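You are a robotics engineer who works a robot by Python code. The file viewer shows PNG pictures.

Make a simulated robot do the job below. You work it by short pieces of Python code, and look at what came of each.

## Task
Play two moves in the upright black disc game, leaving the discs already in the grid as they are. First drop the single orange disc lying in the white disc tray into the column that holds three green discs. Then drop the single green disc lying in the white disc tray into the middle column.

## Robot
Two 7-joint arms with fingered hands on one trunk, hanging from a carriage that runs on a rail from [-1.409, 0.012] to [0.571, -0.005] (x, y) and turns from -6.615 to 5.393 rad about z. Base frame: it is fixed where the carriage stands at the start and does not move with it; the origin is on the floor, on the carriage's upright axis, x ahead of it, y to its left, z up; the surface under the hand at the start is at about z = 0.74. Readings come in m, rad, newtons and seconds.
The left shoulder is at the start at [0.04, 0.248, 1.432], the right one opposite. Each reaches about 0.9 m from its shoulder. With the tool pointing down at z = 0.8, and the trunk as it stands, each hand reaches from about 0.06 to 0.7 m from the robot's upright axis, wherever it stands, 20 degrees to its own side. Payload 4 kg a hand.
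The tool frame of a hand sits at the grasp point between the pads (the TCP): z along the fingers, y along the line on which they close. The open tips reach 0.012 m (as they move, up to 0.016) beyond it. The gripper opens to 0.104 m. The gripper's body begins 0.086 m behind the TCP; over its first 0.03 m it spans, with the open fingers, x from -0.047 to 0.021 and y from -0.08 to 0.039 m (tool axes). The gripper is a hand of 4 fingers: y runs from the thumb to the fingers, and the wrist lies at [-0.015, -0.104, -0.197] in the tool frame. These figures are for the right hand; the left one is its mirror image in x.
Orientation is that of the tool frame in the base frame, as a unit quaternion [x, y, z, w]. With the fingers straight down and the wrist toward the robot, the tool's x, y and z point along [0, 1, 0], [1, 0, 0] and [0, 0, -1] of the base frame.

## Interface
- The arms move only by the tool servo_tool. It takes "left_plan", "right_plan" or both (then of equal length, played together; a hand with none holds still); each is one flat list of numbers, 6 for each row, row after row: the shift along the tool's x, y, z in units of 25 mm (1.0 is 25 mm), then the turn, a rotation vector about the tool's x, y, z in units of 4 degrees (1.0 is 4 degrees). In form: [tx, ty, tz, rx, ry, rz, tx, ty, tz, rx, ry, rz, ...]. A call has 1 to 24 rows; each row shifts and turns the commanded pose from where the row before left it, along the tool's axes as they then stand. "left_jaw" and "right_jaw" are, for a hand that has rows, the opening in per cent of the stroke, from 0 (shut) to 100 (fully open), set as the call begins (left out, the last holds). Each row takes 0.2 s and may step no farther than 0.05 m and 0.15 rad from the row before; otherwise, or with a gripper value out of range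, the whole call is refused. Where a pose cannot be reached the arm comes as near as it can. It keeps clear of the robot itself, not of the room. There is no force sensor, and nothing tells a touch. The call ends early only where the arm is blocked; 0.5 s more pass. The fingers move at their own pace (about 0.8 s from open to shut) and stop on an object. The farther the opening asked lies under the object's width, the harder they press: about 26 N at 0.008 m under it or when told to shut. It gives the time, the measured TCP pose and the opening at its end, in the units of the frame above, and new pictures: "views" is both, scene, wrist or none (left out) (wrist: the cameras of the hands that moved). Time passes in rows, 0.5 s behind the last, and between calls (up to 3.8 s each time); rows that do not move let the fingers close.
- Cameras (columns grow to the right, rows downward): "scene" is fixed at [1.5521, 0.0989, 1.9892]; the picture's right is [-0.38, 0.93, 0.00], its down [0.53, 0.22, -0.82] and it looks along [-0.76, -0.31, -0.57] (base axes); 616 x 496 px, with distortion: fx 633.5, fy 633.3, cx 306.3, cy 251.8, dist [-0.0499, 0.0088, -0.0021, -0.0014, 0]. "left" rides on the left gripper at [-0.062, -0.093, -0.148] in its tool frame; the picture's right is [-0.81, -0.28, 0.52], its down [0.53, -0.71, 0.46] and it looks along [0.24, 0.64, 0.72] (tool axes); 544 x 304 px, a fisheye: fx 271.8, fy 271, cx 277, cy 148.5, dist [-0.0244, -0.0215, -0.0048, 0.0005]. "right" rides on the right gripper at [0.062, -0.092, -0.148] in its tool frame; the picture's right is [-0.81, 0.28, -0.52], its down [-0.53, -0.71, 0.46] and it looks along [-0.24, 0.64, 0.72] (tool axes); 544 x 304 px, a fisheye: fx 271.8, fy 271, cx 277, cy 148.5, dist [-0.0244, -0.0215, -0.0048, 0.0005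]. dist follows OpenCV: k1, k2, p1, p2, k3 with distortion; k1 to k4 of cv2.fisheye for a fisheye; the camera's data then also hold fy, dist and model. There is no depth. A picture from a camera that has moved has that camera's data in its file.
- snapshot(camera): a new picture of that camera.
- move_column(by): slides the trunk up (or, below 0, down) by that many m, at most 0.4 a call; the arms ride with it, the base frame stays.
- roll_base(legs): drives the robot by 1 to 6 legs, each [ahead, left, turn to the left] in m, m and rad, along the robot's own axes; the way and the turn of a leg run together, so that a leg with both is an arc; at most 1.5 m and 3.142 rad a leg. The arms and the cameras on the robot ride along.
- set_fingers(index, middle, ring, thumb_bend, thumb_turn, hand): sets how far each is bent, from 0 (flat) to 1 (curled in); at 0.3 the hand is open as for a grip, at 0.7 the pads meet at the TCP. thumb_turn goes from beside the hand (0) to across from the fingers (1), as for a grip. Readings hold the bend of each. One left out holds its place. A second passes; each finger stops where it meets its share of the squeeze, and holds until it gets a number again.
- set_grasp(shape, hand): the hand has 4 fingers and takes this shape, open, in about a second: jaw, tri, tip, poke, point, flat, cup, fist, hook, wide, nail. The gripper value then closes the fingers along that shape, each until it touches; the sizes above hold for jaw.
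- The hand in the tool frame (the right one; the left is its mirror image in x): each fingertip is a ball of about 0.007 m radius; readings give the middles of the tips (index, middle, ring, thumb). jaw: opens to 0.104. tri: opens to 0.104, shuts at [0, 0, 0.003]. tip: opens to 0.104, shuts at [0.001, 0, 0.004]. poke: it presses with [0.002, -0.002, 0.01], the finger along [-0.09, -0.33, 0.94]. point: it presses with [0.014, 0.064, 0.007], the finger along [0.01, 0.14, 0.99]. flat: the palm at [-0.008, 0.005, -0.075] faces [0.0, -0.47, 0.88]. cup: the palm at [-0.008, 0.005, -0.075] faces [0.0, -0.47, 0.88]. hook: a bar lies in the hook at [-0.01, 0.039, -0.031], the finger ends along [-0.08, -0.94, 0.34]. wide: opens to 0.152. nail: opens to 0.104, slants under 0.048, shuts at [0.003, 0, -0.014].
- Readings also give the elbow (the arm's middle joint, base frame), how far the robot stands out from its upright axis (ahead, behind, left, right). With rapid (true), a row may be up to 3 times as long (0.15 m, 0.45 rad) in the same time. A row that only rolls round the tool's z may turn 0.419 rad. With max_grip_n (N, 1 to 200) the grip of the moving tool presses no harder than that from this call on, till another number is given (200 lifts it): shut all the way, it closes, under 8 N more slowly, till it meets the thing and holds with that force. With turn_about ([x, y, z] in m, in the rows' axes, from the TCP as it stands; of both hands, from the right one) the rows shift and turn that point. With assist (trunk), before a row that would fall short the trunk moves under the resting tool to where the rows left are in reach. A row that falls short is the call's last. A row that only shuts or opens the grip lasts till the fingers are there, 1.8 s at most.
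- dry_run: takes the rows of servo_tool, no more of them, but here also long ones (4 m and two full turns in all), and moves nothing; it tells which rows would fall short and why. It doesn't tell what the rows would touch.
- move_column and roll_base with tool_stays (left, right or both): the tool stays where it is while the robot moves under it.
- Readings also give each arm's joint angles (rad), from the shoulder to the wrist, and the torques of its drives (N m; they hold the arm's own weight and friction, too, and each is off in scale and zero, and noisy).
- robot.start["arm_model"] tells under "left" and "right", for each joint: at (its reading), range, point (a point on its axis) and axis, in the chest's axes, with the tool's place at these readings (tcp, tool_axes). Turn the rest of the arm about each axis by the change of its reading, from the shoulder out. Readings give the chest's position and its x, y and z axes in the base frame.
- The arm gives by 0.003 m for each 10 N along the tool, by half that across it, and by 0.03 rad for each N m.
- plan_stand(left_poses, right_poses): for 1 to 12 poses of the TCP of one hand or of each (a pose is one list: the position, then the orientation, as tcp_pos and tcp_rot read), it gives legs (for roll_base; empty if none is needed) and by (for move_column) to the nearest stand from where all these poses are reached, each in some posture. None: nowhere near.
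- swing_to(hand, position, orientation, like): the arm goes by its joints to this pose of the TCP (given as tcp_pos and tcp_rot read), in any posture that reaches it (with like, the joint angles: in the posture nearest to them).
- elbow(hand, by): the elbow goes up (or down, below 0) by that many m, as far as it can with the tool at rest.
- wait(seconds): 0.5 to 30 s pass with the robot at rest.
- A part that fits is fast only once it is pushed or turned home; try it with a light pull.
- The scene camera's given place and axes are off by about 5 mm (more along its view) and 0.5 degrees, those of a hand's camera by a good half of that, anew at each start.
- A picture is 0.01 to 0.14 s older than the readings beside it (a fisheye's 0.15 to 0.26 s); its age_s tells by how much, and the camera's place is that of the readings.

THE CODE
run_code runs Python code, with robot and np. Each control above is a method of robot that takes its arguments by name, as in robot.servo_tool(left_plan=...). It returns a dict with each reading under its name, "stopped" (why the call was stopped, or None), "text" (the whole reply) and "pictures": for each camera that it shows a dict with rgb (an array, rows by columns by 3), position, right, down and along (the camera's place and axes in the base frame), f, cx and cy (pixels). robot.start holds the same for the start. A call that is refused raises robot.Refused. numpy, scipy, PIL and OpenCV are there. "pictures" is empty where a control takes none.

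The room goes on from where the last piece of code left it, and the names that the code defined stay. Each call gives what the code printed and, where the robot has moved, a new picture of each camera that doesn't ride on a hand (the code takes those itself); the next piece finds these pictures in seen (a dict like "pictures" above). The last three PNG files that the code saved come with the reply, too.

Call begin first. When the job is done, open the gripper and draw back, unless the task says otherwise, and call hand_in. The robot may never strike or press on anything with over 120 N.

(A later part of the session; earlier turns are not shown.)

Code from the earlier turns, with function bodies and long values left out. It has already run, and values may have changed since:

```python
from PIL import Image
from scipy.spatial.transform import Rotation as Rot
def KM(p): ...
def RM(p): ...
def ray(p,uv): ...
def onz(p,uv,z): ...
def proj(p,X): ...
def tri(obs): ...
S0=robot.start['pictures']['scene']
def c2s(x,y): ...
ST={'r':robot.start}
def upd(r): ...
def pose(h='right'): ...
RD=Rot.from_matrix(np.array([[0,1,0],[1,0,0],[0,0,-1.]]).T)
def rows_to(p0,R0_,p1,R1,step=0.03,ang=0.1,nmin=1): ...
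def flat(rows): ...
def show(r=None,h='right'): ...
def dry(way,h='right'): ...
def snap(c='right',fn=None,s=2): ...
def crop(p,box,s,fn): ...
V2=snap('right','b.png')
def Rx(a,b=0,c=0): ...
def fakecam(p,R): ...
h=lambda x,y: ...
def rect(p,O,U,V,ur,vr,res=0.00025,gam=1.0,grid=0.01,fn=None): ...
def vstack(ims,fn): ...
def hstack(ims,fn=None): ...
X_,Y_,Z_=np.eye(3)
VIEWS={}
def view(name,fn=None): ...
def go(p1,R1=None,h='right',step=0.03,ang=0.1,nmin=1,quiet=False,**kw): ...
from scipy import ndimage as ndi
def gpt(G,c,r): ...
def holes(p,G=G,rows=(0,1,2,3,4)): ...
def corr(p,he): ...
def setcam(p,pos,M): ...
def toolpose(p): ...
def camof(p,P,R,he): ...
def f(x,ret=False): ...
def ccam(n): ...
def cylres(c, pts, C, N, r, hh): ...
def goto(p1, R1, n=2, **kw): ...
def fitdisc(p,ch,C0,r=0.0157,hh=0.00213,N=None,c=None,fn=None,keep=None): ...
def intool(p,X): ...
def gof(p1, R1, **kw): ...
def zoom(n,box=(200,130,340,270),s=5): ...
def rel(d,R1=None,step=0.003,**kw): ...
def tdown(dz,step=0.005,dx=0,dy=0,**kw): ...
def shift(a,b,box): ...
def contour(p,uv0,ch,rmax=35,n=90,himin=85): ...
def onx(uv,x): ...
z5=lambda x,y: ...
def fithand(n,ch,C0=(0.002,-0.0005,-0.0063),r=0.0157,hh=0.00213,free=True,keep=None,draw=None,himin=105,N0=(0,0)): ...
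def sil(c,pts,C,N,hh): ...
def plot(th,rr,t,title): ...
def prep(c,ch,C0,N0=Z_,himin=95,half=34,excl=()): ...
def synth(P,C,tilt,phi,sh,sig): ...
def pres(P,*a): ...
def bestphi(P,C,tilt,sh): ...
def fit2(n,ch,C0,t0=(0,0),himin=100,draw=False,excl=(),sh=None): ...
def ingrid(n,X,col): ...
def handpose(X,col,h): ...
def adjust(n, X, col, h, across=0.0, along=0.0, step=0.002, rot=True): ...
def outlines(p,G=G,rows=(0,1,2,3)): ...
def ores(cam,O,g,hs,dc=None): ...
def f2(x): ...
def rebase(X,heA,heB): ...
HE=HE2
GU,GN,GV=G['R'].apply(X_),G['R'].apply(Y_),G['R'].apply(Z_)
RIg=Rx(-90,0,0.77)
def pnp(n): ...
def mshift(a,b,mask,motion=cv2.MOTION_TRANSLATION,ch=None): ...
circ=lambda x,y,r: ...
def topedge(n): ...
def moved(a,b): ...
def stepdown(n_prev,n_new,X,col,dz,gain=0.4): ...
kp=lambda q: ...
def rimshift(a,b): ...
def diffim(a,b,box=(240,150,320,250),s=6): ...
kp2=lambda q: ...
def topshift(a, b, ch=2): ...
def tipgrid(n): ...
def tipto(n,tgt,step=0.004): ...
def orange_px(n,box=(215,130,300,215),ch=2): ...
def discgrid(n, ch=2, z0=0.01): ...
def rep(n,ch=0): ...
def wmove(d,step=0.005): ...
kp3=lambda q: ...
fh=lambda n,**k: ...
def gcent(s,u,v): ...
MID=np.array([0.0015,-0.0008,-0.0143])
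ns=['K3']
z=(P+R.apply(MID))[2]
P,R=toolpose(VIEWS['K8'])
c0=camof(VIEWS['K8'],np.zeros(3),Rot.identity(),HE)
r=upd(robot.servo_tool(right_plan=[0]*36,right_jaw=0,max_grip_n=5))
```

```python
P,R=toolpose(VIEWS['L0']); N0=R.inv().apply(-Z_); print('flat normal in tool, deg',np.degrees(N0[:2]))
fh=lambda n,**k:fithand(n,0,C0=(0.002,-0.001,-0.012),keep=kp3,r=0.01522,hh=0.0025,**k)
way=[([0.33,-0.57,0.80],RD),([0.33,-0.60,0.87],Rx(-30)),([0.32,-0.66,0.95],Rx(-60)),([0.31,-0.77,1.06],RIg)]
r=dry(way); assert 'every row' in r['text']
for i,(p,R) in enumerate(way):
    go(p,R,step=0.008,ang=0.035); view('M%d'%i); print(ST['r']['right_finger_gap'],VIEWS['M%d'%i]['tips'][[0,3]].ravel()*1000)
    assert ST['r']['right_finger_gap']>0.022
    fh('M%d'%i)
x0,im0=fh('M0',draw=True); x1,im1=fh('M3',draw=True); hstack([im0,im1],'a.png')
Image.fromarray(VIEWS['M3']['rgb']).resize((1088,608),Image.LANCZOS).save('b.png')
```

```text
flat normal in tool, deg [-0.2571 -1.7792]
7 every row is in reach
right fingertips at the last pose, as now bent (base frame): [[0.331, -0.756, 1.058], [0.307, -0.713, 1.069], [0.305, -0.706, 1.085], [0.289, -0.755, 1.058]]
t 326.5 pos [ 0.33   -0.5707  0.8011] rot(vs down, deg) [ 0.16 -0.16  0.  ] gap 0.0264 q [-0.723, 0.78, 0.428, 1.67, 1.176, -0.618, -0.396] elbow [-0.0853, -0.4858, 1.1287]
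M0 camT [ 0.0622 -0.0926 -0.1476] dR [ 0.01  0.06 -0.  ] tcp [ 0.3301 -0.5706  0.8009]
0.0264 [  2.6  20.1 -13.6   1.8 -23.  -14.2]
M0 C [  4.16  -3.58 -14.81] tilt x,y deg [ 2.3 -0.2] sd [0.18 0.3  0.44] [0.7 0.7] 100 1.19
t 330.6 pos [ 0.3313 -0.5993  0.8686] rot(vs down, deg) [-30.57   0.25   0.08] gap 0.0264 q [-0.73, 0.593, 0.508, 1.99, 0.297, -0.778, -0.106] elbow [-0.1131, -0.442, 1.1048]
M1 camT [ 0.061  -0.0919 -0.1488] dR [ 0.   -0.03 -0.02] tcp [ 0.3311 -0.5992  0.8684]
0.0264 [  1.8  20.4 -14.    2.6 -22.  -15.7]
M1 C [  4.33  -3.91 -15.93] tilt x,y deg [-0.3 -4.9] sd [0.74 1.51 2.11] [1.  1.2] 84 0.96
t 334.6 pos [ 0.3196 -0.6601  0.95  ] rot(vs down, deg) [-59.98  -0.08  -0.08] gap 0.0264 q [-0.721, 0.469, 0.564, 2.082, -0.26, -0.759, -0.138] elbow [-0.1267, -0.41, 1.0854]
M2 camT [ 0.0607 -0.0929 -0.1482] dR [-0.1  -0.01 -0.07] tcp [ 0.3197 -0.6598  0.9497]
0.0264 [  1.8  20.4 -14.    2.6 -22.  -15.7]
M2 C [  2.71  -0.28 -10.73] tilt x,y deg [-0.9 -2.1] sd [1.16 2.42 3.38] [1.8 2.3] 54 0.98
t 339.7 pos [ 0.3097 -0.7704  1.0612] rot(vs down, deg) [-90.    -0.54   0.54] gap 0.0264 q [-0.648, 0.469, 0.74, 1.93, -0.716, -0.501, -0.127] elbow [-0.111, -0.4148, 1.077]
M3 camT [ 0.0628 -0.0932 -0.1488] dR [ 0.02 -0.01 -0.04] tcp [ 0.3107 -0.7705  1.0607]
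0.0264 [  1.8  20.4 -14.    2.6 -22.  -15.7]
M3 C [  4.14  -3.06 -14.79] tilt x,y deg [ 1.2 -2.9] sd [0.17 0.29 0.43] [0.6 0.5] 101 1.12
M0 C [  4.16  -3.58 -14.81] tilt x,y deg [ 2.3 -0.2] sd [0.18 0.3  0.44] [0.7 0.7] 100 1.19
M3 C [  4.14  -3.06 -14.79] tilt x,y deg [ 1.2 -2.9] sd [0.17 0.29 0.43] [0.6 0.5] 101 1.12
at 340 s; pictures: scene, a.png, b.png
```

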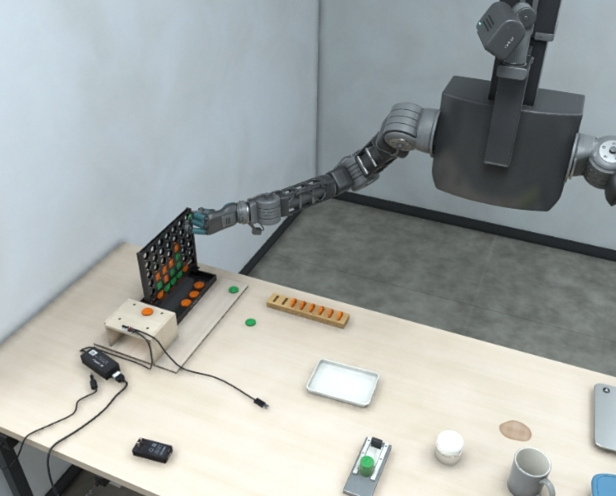

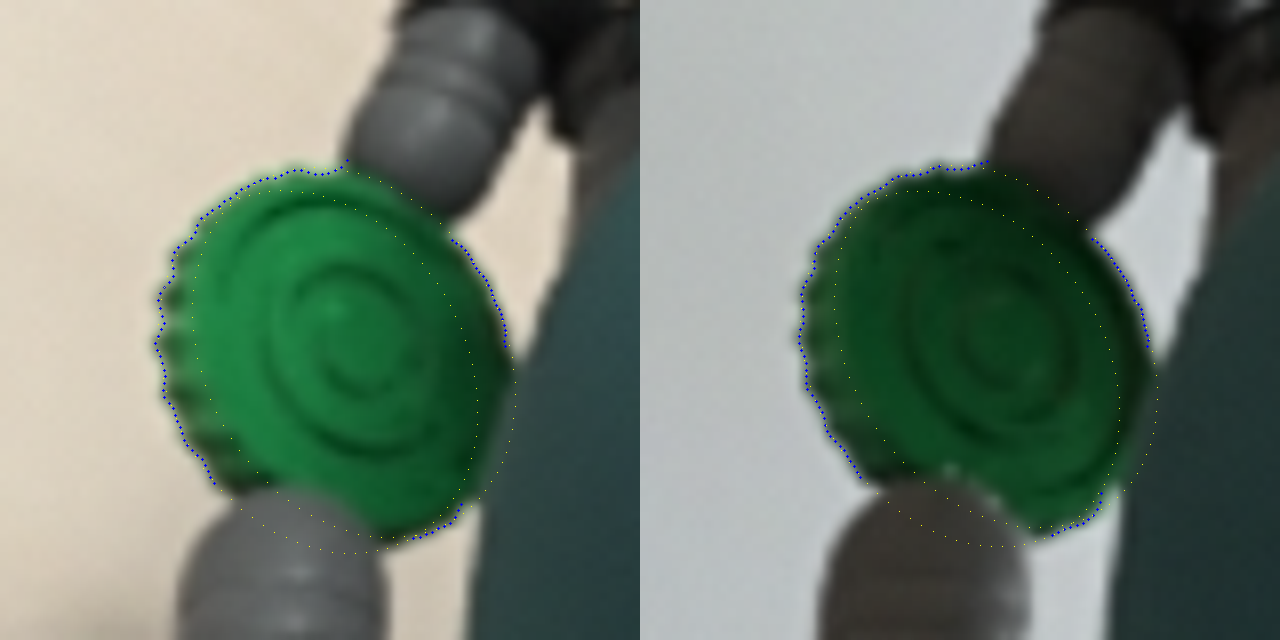

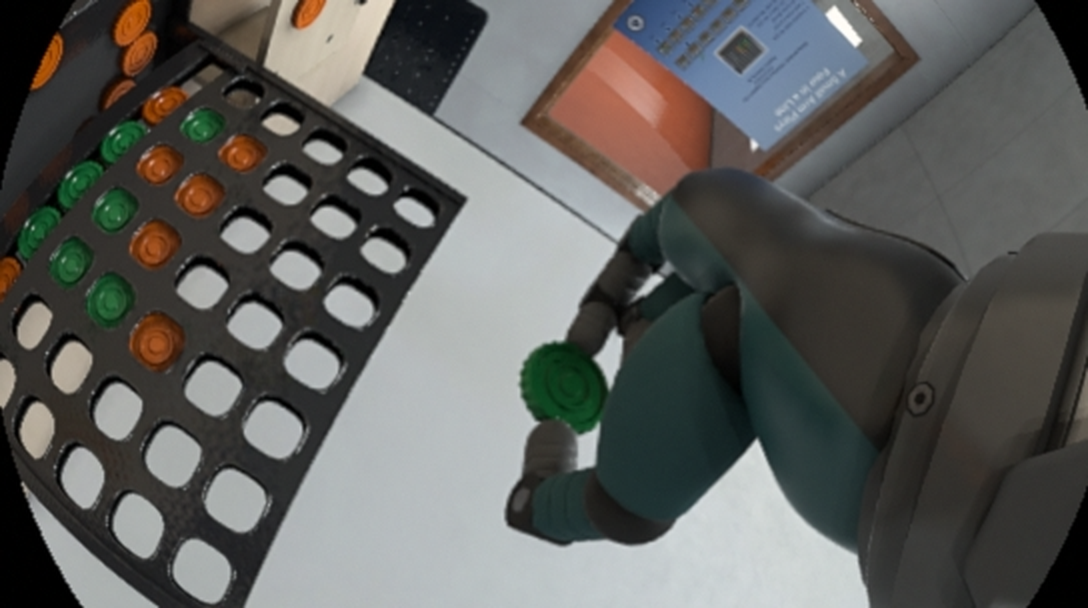

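```python
kp3=lambda q:(np.hypot(q[:,0]-276,q[:,1]-223)>16)&(np.hypot(q[:,0]-291,q[:,1]-168)>12.5)
fh=lambda n,r=0.01522,**k:fithand(n,0,C0=(0.002,-0.001,-0.012),keep=kp3,r=r,hh=0.0025,**k)
for n in('M0','M3'): fh(n); fh(n,r=0.0154)
XG=np.array([0.00305,-0.0014,-0.0123,0.005,-0.035]); COL=0
p,R=handpose(XG,0,0.03); gof(p+[0,0.03,0],R,step=0.008,ang=0.03); go(p,R,step=0.006); view('N0')
adjust('N0',XG,0,0.012,step=0.004); view('N1','b.png'); ingrid('N1',XG,0); print(ST['r']['right_finger_gap']); show()
fh('N0'); x,im=fh('N1',draw=True); fh('N1',r=0.0154); hstack([zoom('L1',(240,150,320,230),8),im],'a.png')
```

```text
M0 C [  4.23  -3.65 -14.94] tilt x,y deg [2.7 0. ] sd [0.18 0.3  0.44] [0.7 0.7] 94 1.0
M0 C [  3.54  -2.62 -13.39] tilt x,y deg [2.6 0.1] sd [0.18 0.3  0.44] [0.7 0.7] 94 1.01
M3 C [  4.15  -3.07 -14.8 ] tilt x,y deg [ 1.  -3.1] sd [0.18 0.29 0.43] [0.6 0.5] 95 1.03
M3 C [  3.46  -2.03 -13.25] tilt x,y deg [ 0.9 -3. ] sd [0.18 0.29 0.43] [0.6 0.5] 95 1.04
t 342.3 pos [ 0.3115 -0.8347  1.0496] rot(vs down, deg) [-89.93  -1.98   1.89] gap 0.0264 q [-0.576, 0.545, 0.792, 1.702, -0.737, -0.312, -0.068] elbow [-0.0856, -0.4344, 1.0784]
t 343.8 pos [ 0.3149 -0.8633  1.0531] rot(vs down, deg) [-90.49  -2.34   2.61] gap 0.0261 q [-0.529, 0.586, 0.813, 1.593, -0.754, -0.236, -0.059] elbow [-0.0713, -0.4469, 1.0823]
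N0 camT [ 0.0635 -0.0929 -0.1483] dR [-0.05  0.03 -0.15] tcp [ 0.3146 -0.8632  1.0528]
  pnp 180 corr [-1.1 -0.9 -0.5 -0.1 -0.5 -0.3] rms 0.44
  disc off slot: along 0.64 across -0.76 bottom above top 30.84 mm; yaw 0.4 lean 0.2 deg
N1 camT [ 0.064  -0.091  -0.1478] dR [ 0.01 -0.03 -0.09] tcp [ 0.3124 -0.8624  1.0329]
  pnp 246 corr [-0.1 -0.7  0.1  0.4 -0.   0.2] rms 0.48
  disc off slot: along 0.43 across 0.05 bottom above top 11.40 mm; yaw -0.1 lean 0.1 deg
0.0265
t 346.4 pos [ 0.3124 -0.8624  1.0329] rot(vs down, deg) [-90.33  -2.25   1.89] gap 0.0265 q [-0.449, 0.525, 0.819, 1.553, -0.831, -0.183, -0.068] elbow [-0.0565, -0.4305, 1.0612]
N0 C [  3.7   -3.18 -14.03] tilt x,y deg [ 2.1 -0. ] sd [0.17 0.28 0.42] [0.7 0.7] 95 1.01
N1 C [  4.48  -3.41 -15.07] tilt x,y deg [ 2.8 -1.8] sd [0.18 0.3  0.45] [0.7 0.6] 95 1.09
N1 C [  3.79  -2.38 -13.52] tilt x,y deg [ 2.7 -1.7] sd [0.18 0.3  0.45] [0.6 0.6] 95 1.1
at 346 s; pictures: scene, b.png, a.png
```

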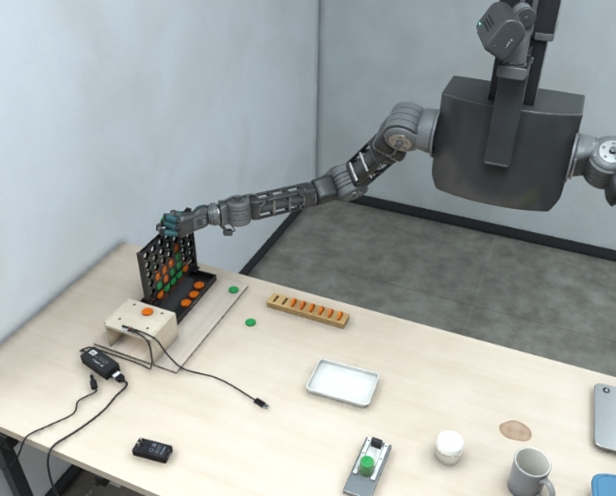

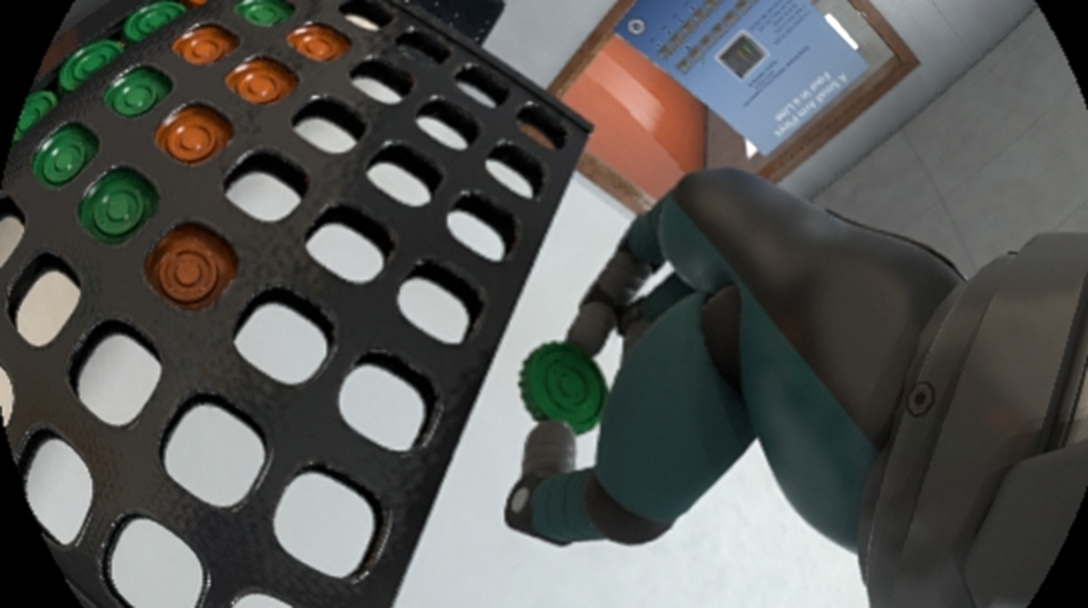

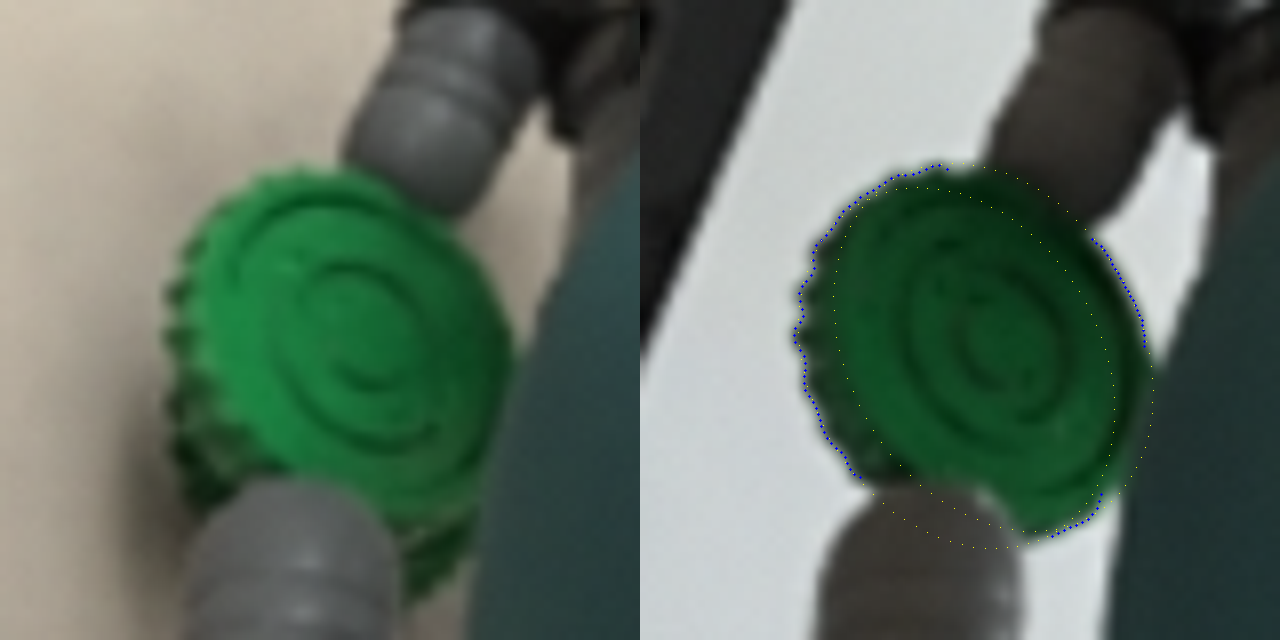

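```python
XG=np.array([0.0034,-0.00175,-0.0125,0.035,-0.03])
def topshift(a,b,ch=0):
    out=[]
    for n in(a,b):
        g=VIEWS[n]['rgb'][...,ch].astype(np.float32); xs=np.arange(290,308,0.05); r_=[]
        for y in range(181,190):
            v=ndi.map_coordinates(g,[np.full(len(xs),y),xs],order=1); hi=v.max(); r_.append(xs[np.argmax(v>(hi+v[:40].mean())/2)])
        out.append(np.mean(r_))
    return round(out[1]-out[0],2)
adjust('N1',XG,0,0.005); view('N2'); print(topshift('N1','N2'))
stepdown('N2','N3',XG,0,0.002,gain=0.6); print(topshift('N2','N3'),ST['r']['right_joint torques']); prev='N3'
for i in range(4):
    n='N%d'%(4+i); stepdown(prev,n,XG,0,0.0015,gain=0.5); m=topshift('N3',n); prev=n; print('  top shift px',m,'gap',ST['r']['right_finger_gap'],ST['r']['right_joint torques'])
    if abs(m)>0.7: break
ingrid(prev,XG,0); diffim('N3',prev).save('a.png')
```

```text
pnp 246 corr [-0.1 -0.7  0.1  0.4 -0.   0.2] rms 0.48
  disc off slot: along 0.07 across 0.24 bottom above top 11.05 mm; yaw 0.2 lean -1.7 deg
N2 camT [ 0.0611 -0.0937 -0.1487] dR [-0.03 -0.11  0.09] tcp [ 0.3132 -0.8635  1.0267]
0.0
  pnp 318 corr [ 0.2  0.5 -0.5 -0.3  0.4  1.5] rms 0.45
  disc off slot: along -0.27 across 0.62 bottom above top 5.37 mm; yaw 0.2 lean 0.2 deg
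N3 camT [ 0.064  -0.0929 -0.1477] dR [-0.07 -0.06 -0.02] tcp [ 0.3125 -0.8626  1.0261]
0.01 [2.36, 19.87, 3.86, 9.21, -0.11, 0.0, -0.08]
  pnp 317 corr [ 0.9 -0.8  0.4 -0.1 -0.7  1.1] rms 0.46
  disc off slot: along 0.18 across -0.29 bottom above top 4.18 mm; yaw 0.2 lean 0.2 deg
N4 camT [ 0.0637 -0.0925 -0.1478] dR [-0.11 -0.1  -0.07] tcp [ 0.3128 -0.8621  1.0246]
  top shift px 0.01 gap 0.0265 [2.61, 19.59, 3.9, 8.8, -0.13, -0.03, -0.11]
  pnp 315 corr [ 0.  -1.  -0.2  0.4 -0.8  1. ] rms 0.48
  disc off slot: along -0.12 across 0.06 bottom above top 2.24 mm; yaw 0.2 lean 0.2 deg
N5 camT [ 0.0633 -0.093  -0.1491] dR [-0.04 -0.08 -0.  ] tcp [ 0.3122 -0.8638  1.0234]
  top shift px 0.43 gap 0.0264 [2.53, 19.12, 3.77, 9.48, -0.12, 0.02, -0.08]
  pnp 320 corr [ 0.1 -0.4 -0.4 -0.  -0.2  1.5] rms 0.5
  disc off slot: along -0.98 across -0.39 bottom above top 1.02 mm; yaw 0.2 lean 0.2 deg
N6 camT [ 0.0635 -0.0911 -0.1482] dR [-0.02 -0.08  0.04] tcp [ 0.3123 -0.8627  1.0219]
  top shift px 0.42 gap 0.0264 [2.22, 19.28, 3.82, 9.27, -0.14, -0.02, -0.12]
  pnp 315 corr [ 0.2 -0.7 -0.8 -0.  -0.1  1.6] rms 0.47
  disc off slot: along 0.16 across 0.01 bottom above top -0.93 mm; yaw 0.2 lean 0.2 deg
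N7 camT [ 0.0627 -0.0933 -0.1488] dR [-0.18 -0.07  0.  ] tcp [ 0.3138 -0.8626  1.0195]
  top shift px 0.29 gap 0.0264 [2.79, 19.31, 3.7, 9.09, -0.14, -0.07, -0.1]
  pnp 314 corr [-0.3 -1.   0.2  0.6 -1.3  1.2] rms 0.48
  disc off slot: along 0.17 across 0.11 bottom above top -1.99 mm; yaw 0.2 lean 0.2 deg
at 355 s; pictures: scene, a.png
```

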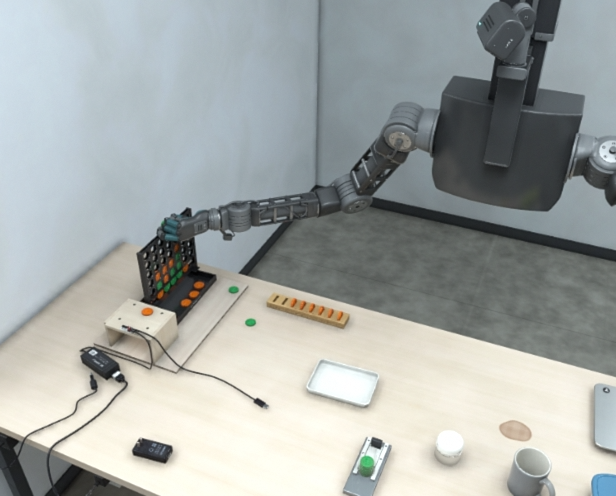

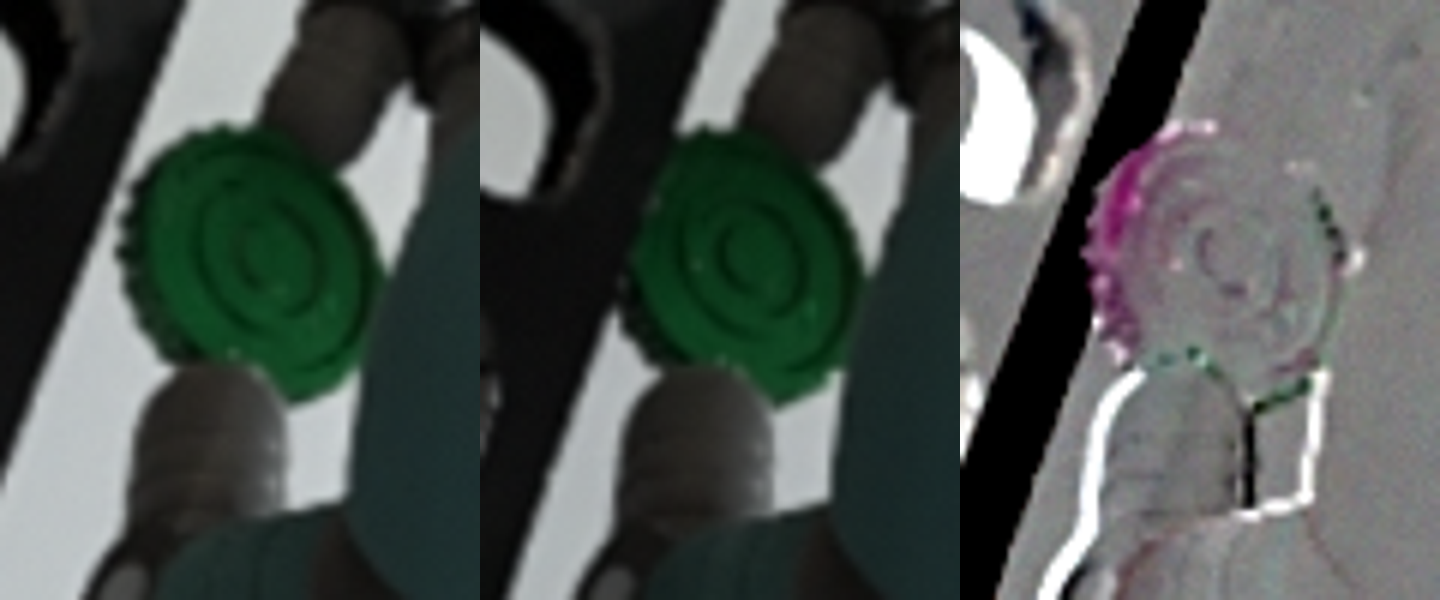

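```python
for i in range(5):
    n='N%d'%(8+i); stepdown(prev,n,XG,0,0.0012,gain=0.4); m=topshift('N7',n); prev=n; tq=ST['r']['right_joint torques']; print('  top shift px',m,'gap',ST['r']['right_finger_gap'],tq)
    e,_,_=ingrid(prev,XG,0)
    if abs(m)>0.7 or abs(tq[4]+0.13)>0.1 or abs(tq[5]+0.02)>0.2 or tq[3]<8.3 or e[2]<-0.0068: break
diffim('N7',prev).save('a.png'); Image.fromarray(VIEWS[prev]['rgb']).resize((1088,608),Image.LANCZOS).save('b.png')
```

```text
pnp 314 corr [-0.3 -1.   0.2  0.6 -1.3  1.2] rms 0.48
  disc off slot: along 0.17 across 0.11 bottom above top -1.99 mm; yaw 0.2 lean 0.2 deg
N8 camT [ 0.0642 -0.0929 -0.1463] dR [-0.08 -0.06  0.14] tcp [ 0.3129 -0.8623  1.0191]
  top shift px -0.29 gap 0.0264 [2.47, 19.22, 3.47, 9.25, -0.04, -0.05, -0.12]
  pnp 299 corr [ 0.4  0.1  0.1  0.4 -0.3  2.3] rms 0.49
  disc off slot: along 0.13 across 0.17 bottom above top -3.13 mm; yaw 0.2 lean 0.2 deg
  pnp 299 corr [ 0.4  0.1  0.1  0.4 -0.3  2.3] rms 0.49
  disc off slot: along 0.13 across 0.17 bottom above top -3.13 mm; yaw 0.2 lean 0.2 deg
N9 camT [ 0.0614 -0.0927 -0.1475] dR [-0.2  -0.04  0.08] tcp [ 0.3133 -0.8623  1.017 ]
  top shift px -0.35 gap 0.0263 [2.73, 19.88, 3.45, 9.23, -0.11, -0.02, -0.1]
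  pnp 278 corr [-0.1 -0.6 -0.2  0.2 -0.7  1.2] rms 0.48
  disc off slot: along 0.12 across 0.20 bottom above top -4.23 mm; yaw 0.2 lean 0.2 deg
  pnp 278 corr [-0.1 -0.6 -0.2  0.2 -0.7  1.2] rms 0.48
  disc off slot: along 0.12 across 0.20 bottom above top -4.23 mm; yaw 0.2 lean 0.2 deg
N10 camT [ 0.064  -0.0927 -0.1489] dR [-0.05  0.07 -0.02] tcp [ 0.3132 -0.863   1.0183]
  top shift px -0.04 gap 0.0263 [2.08, 19.49, 3.34, 8.81, -0.04, 0.07, -0.09]
  pnp 279 corr [-0.1 -0.4 -1.  -0.3 -1.4  2.3] rms 0.5
  disc off slot: along 0.01 across 0.25 bottom above top -5.12 mm; yaw 0.2 lean 0.2 deg
  pnp 279 corr [-0.1 -0.4 -1.  -0.3 -1.4  2.3] rms 0.5
  disc off slot: along 0.01 across 0.25 bottom above top -5.12 mm; yaw 0.2 lean 0.2 deg
N11 camT [ 0.0619 -0.0933 -0.1474] dR [ 0.05 -0.14 -0.04] tcp [ 0.3139 -0.8617  1.0152]
  top shift px 0.82 gap 0.0264 [1.84, 18.42, 2.84, 8.03, -0.01, -0.04, -0.08]
  pnp 219 corr [-0.7 -1.  -0.3 -0.1 -0.4  0.9] rms 0.46
  disc off slot: along -0.22 across 0.22 bottom above top -6.28 mm; yaw 0.2 lean 0.2 deg
at 360 s; pictures: scene, a.png, b.png
```

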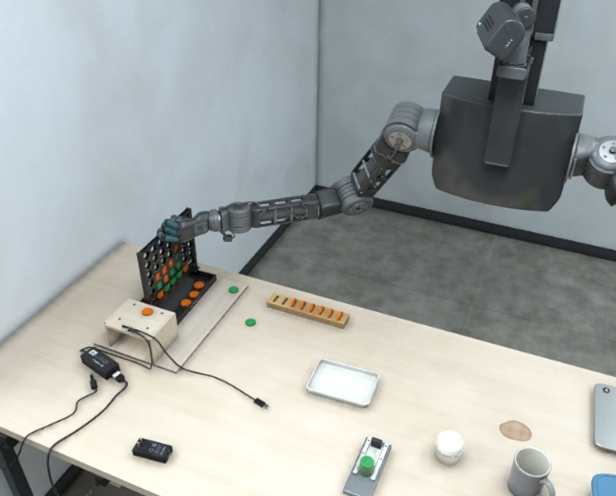

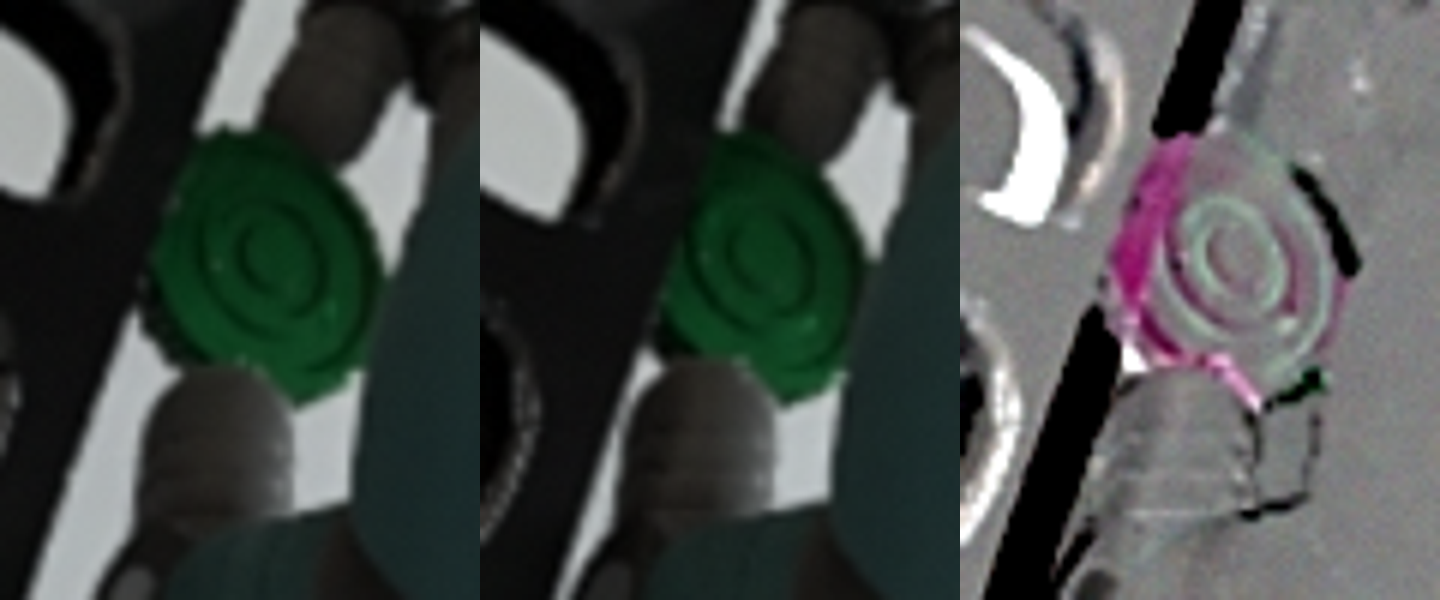

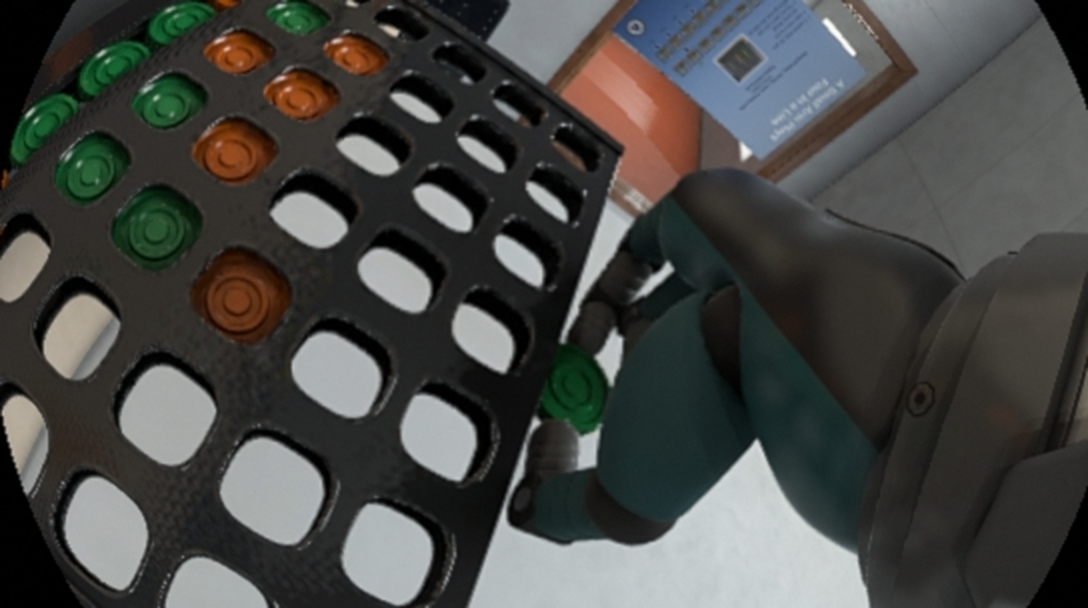

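```python
wmove(GV*0.0008+GN*0.001,step=0.001); view('O0'); ingrid('O0',XG,0); print(topshift('N7','O0'),ST['r']['right_joint torques'])
wmove(-GV*0.0014,step=0.001); view('O1'); ingrid('O1',XG,0); print(topshift('N7','O1'),ST['r']['right_joint torques'])
vstack([diffim('N11','O0',s=5),diffim('O0','O1',s=5)],'a.png')
```

```text
O0 camT [ 0.0633 -0.0942 -0.1493] dR [-0.12 -0.1   0.03] tcp [ 0.3128 -0.8629  1.0171]
  pnp 278 corr [ 0.7 -0.8 -0.5  0.3  0.   0.8] rms 0.48
  disc off slot: along -0.37 across 0.21 bottom above top -5.34 mm; yaw 0.2 lean 0.2 deg
0.11 [3.32, 18.48, 3.89, 9.46, -0.11, 0.02, -0.12]
O1 camT [ 0.0602 -0.0928 -0.1471] dR [-0.08 -0.05 -0.08] tcp [ 0.3122 -0.8611  1.013 ]
  pnp 279 corr [ 0.4 -0.5  0.2 -0.5 -1.4  1. ] rms 0.46
  disc off slot: along -0.51 across 1.31 bottom above top -7.25 mm; yaw 0.2 lean 0.2 deg
0.2 [2.37, 19.26, 3.78, 9.0, -0.02, 0.04, -0.08]
at 362 s; pictures: scene, a.png
```

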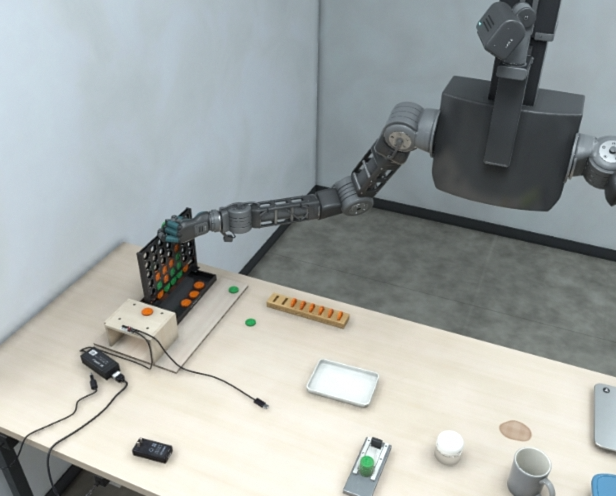

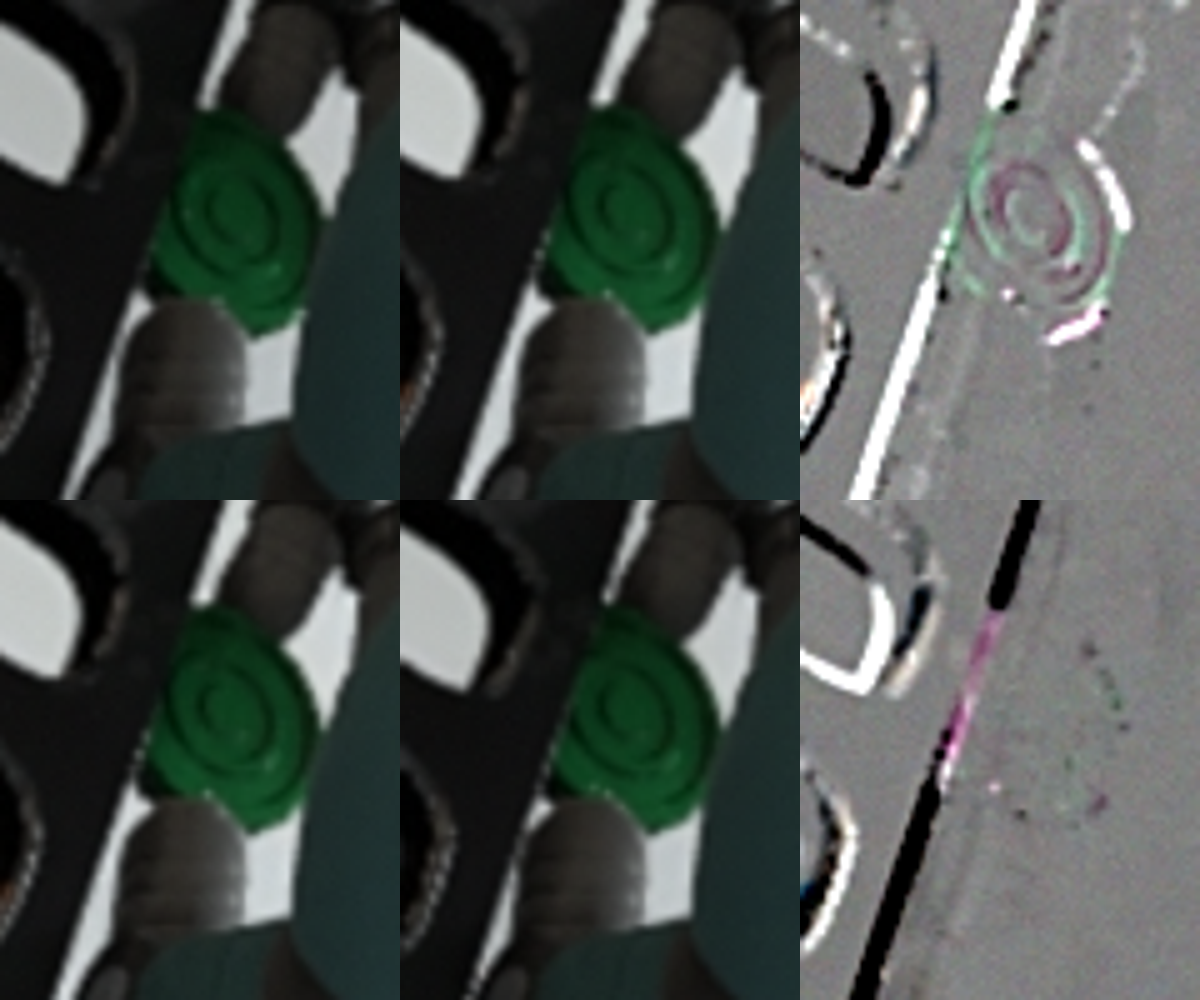

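```python
r=upd(robot.servo_tool(right_plan=[0]*30,right_jaw=44)); print(r['right_finger_gap'],r['right_joint torques'])
view('O2','a.png')
```

```text
0.0454 [2.94, 18.98, 3.74, 9.53, -0.08, 0.04, -0.13]
O2 camT [ 0.0602 -0.0928 -0.1471] dR [-0.08 -0.06 -0.08] tcp [ 0.3122 -0.8611  1.013 ]
at 365 s; pictures: scene, a.png
```

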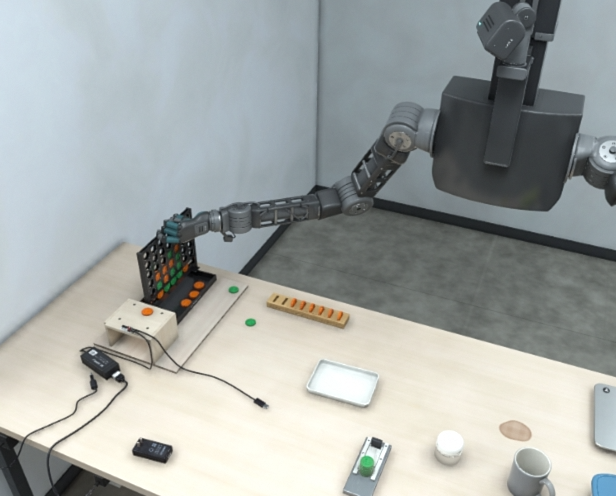

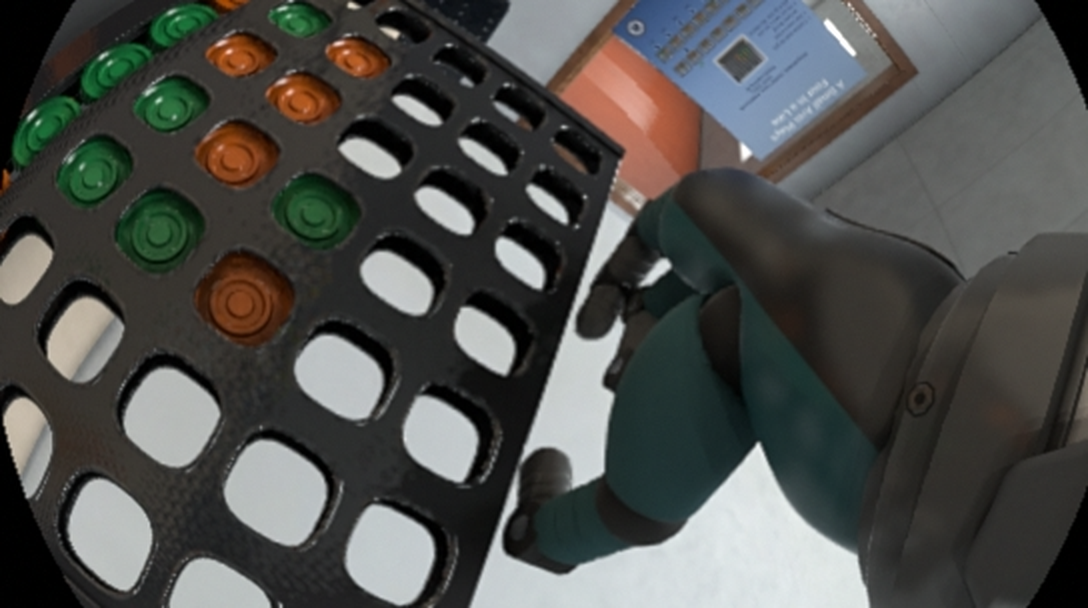

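```python
wmove([0,0.003,0.02],step=0.005); wmove([0,0.07,0.02],step=0.015)
go([0.29,-0.73,1.10],Rx(-70),step=0.02,ang=0.07,right_jaw=100); view('Z0')
P,R=pnp('Z0'); c=camof(VIEWS['Z0'],P,R,HE)
hstack([rect(V2,[0,-0.851,0],X_,Z_,(0.16,0.46),(0.78,1.02),res=0.00045,gam=0.7,grid=0),rect(c,[0,-0.851,0],X_,Z_,(0.16,0.46),(0.78,1.02),res=0.00045,gam=0.7,grid=0)],'a.png')
go([0.33,-0.52,1.13],Rx(-20),step=0.025,ang=0.08)
r=upd(robot.set_grasp(shape='jaw',hand='right')); upd(robot.wait(seconds=2))
s1=snap('scene')
A=S0['rgb'].astype(float); B=s1['rgb'].astype(float); B*=A[380:490,180:300].mean()/B[380:490,180:300].mean()
hstack([Image.fromarray(s1['rgb']),Image.fromarray(np.clip(np.abs(A-B)*3,0,255).astype(np.uint8))],'b.png')
print('loose green',onz(S0,gcent(S0,250.5,322),0.744),onz(s1,gcent(s1,250.5,322),0.744))
```

```text
t 369.3 pos [ 0.2907 -0.7296  1.099 ] rot(vs down, deg) [-70.08   0.    -0.35] gap 0.0949 q [-0.869, 0.567, 0.932, 2.208, 0.01, -0.803, -0.344] elbow [-0.145, -0.4438, 1.1352]
Z0 camT [ 0.0615 -0.0915 -0.1495] dR [0.01 0.13 0.04] tcp [ 0.2906 -0.7298  1.0988]
  pnp 440 corr [-0.6  0.1  0.4 -0.5  0.9 -0.4] rms 0.44
t 375.0 pos [ 0.3292 -0.5187  1.1334] rot(vs down, deg) [-19.79   0.08   0.24] gap 0.0949 q [-0.604, 0.775, 1.009, 2.454, 0.899, -1.56, -0.051] elbow [-0.0681, -0.4953, 1.1298]
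loose green [ 0.3066 -0.5898  0.744 ] [ 0.3081 -0.59    0.744 ]
at 379 s; pictures: scene, a.png, b.png
```

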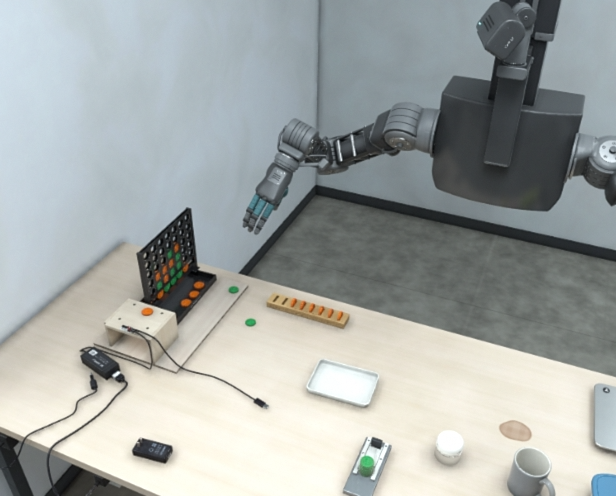

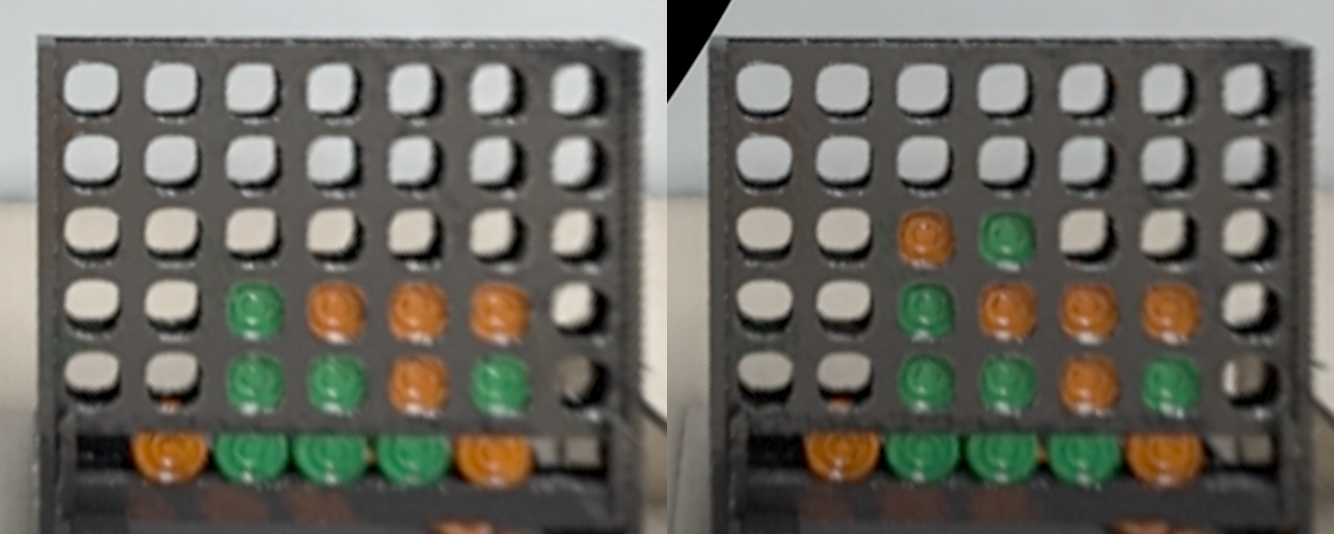

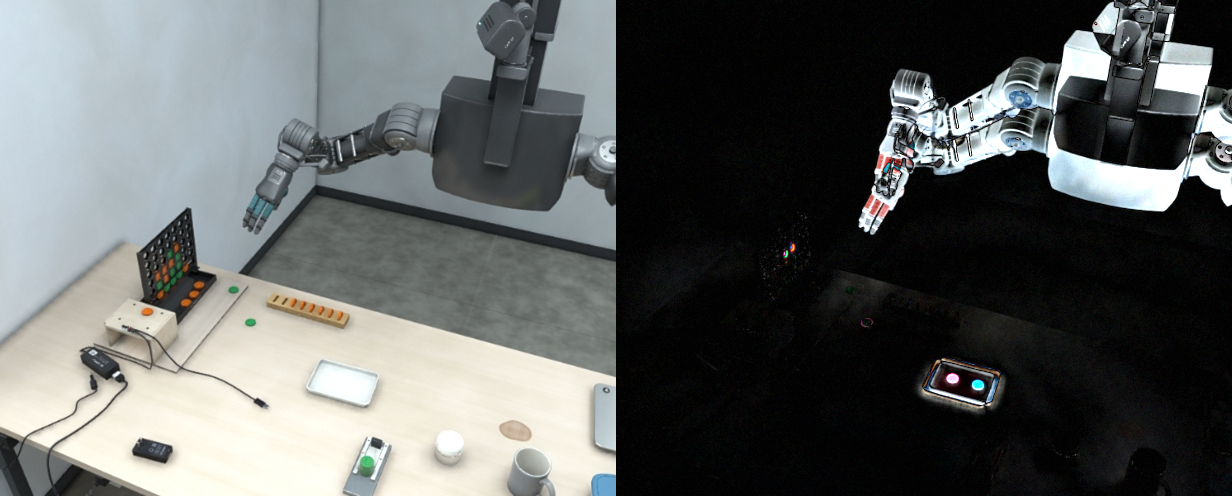

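Request:
hand_in()

```text
Handed in.
```

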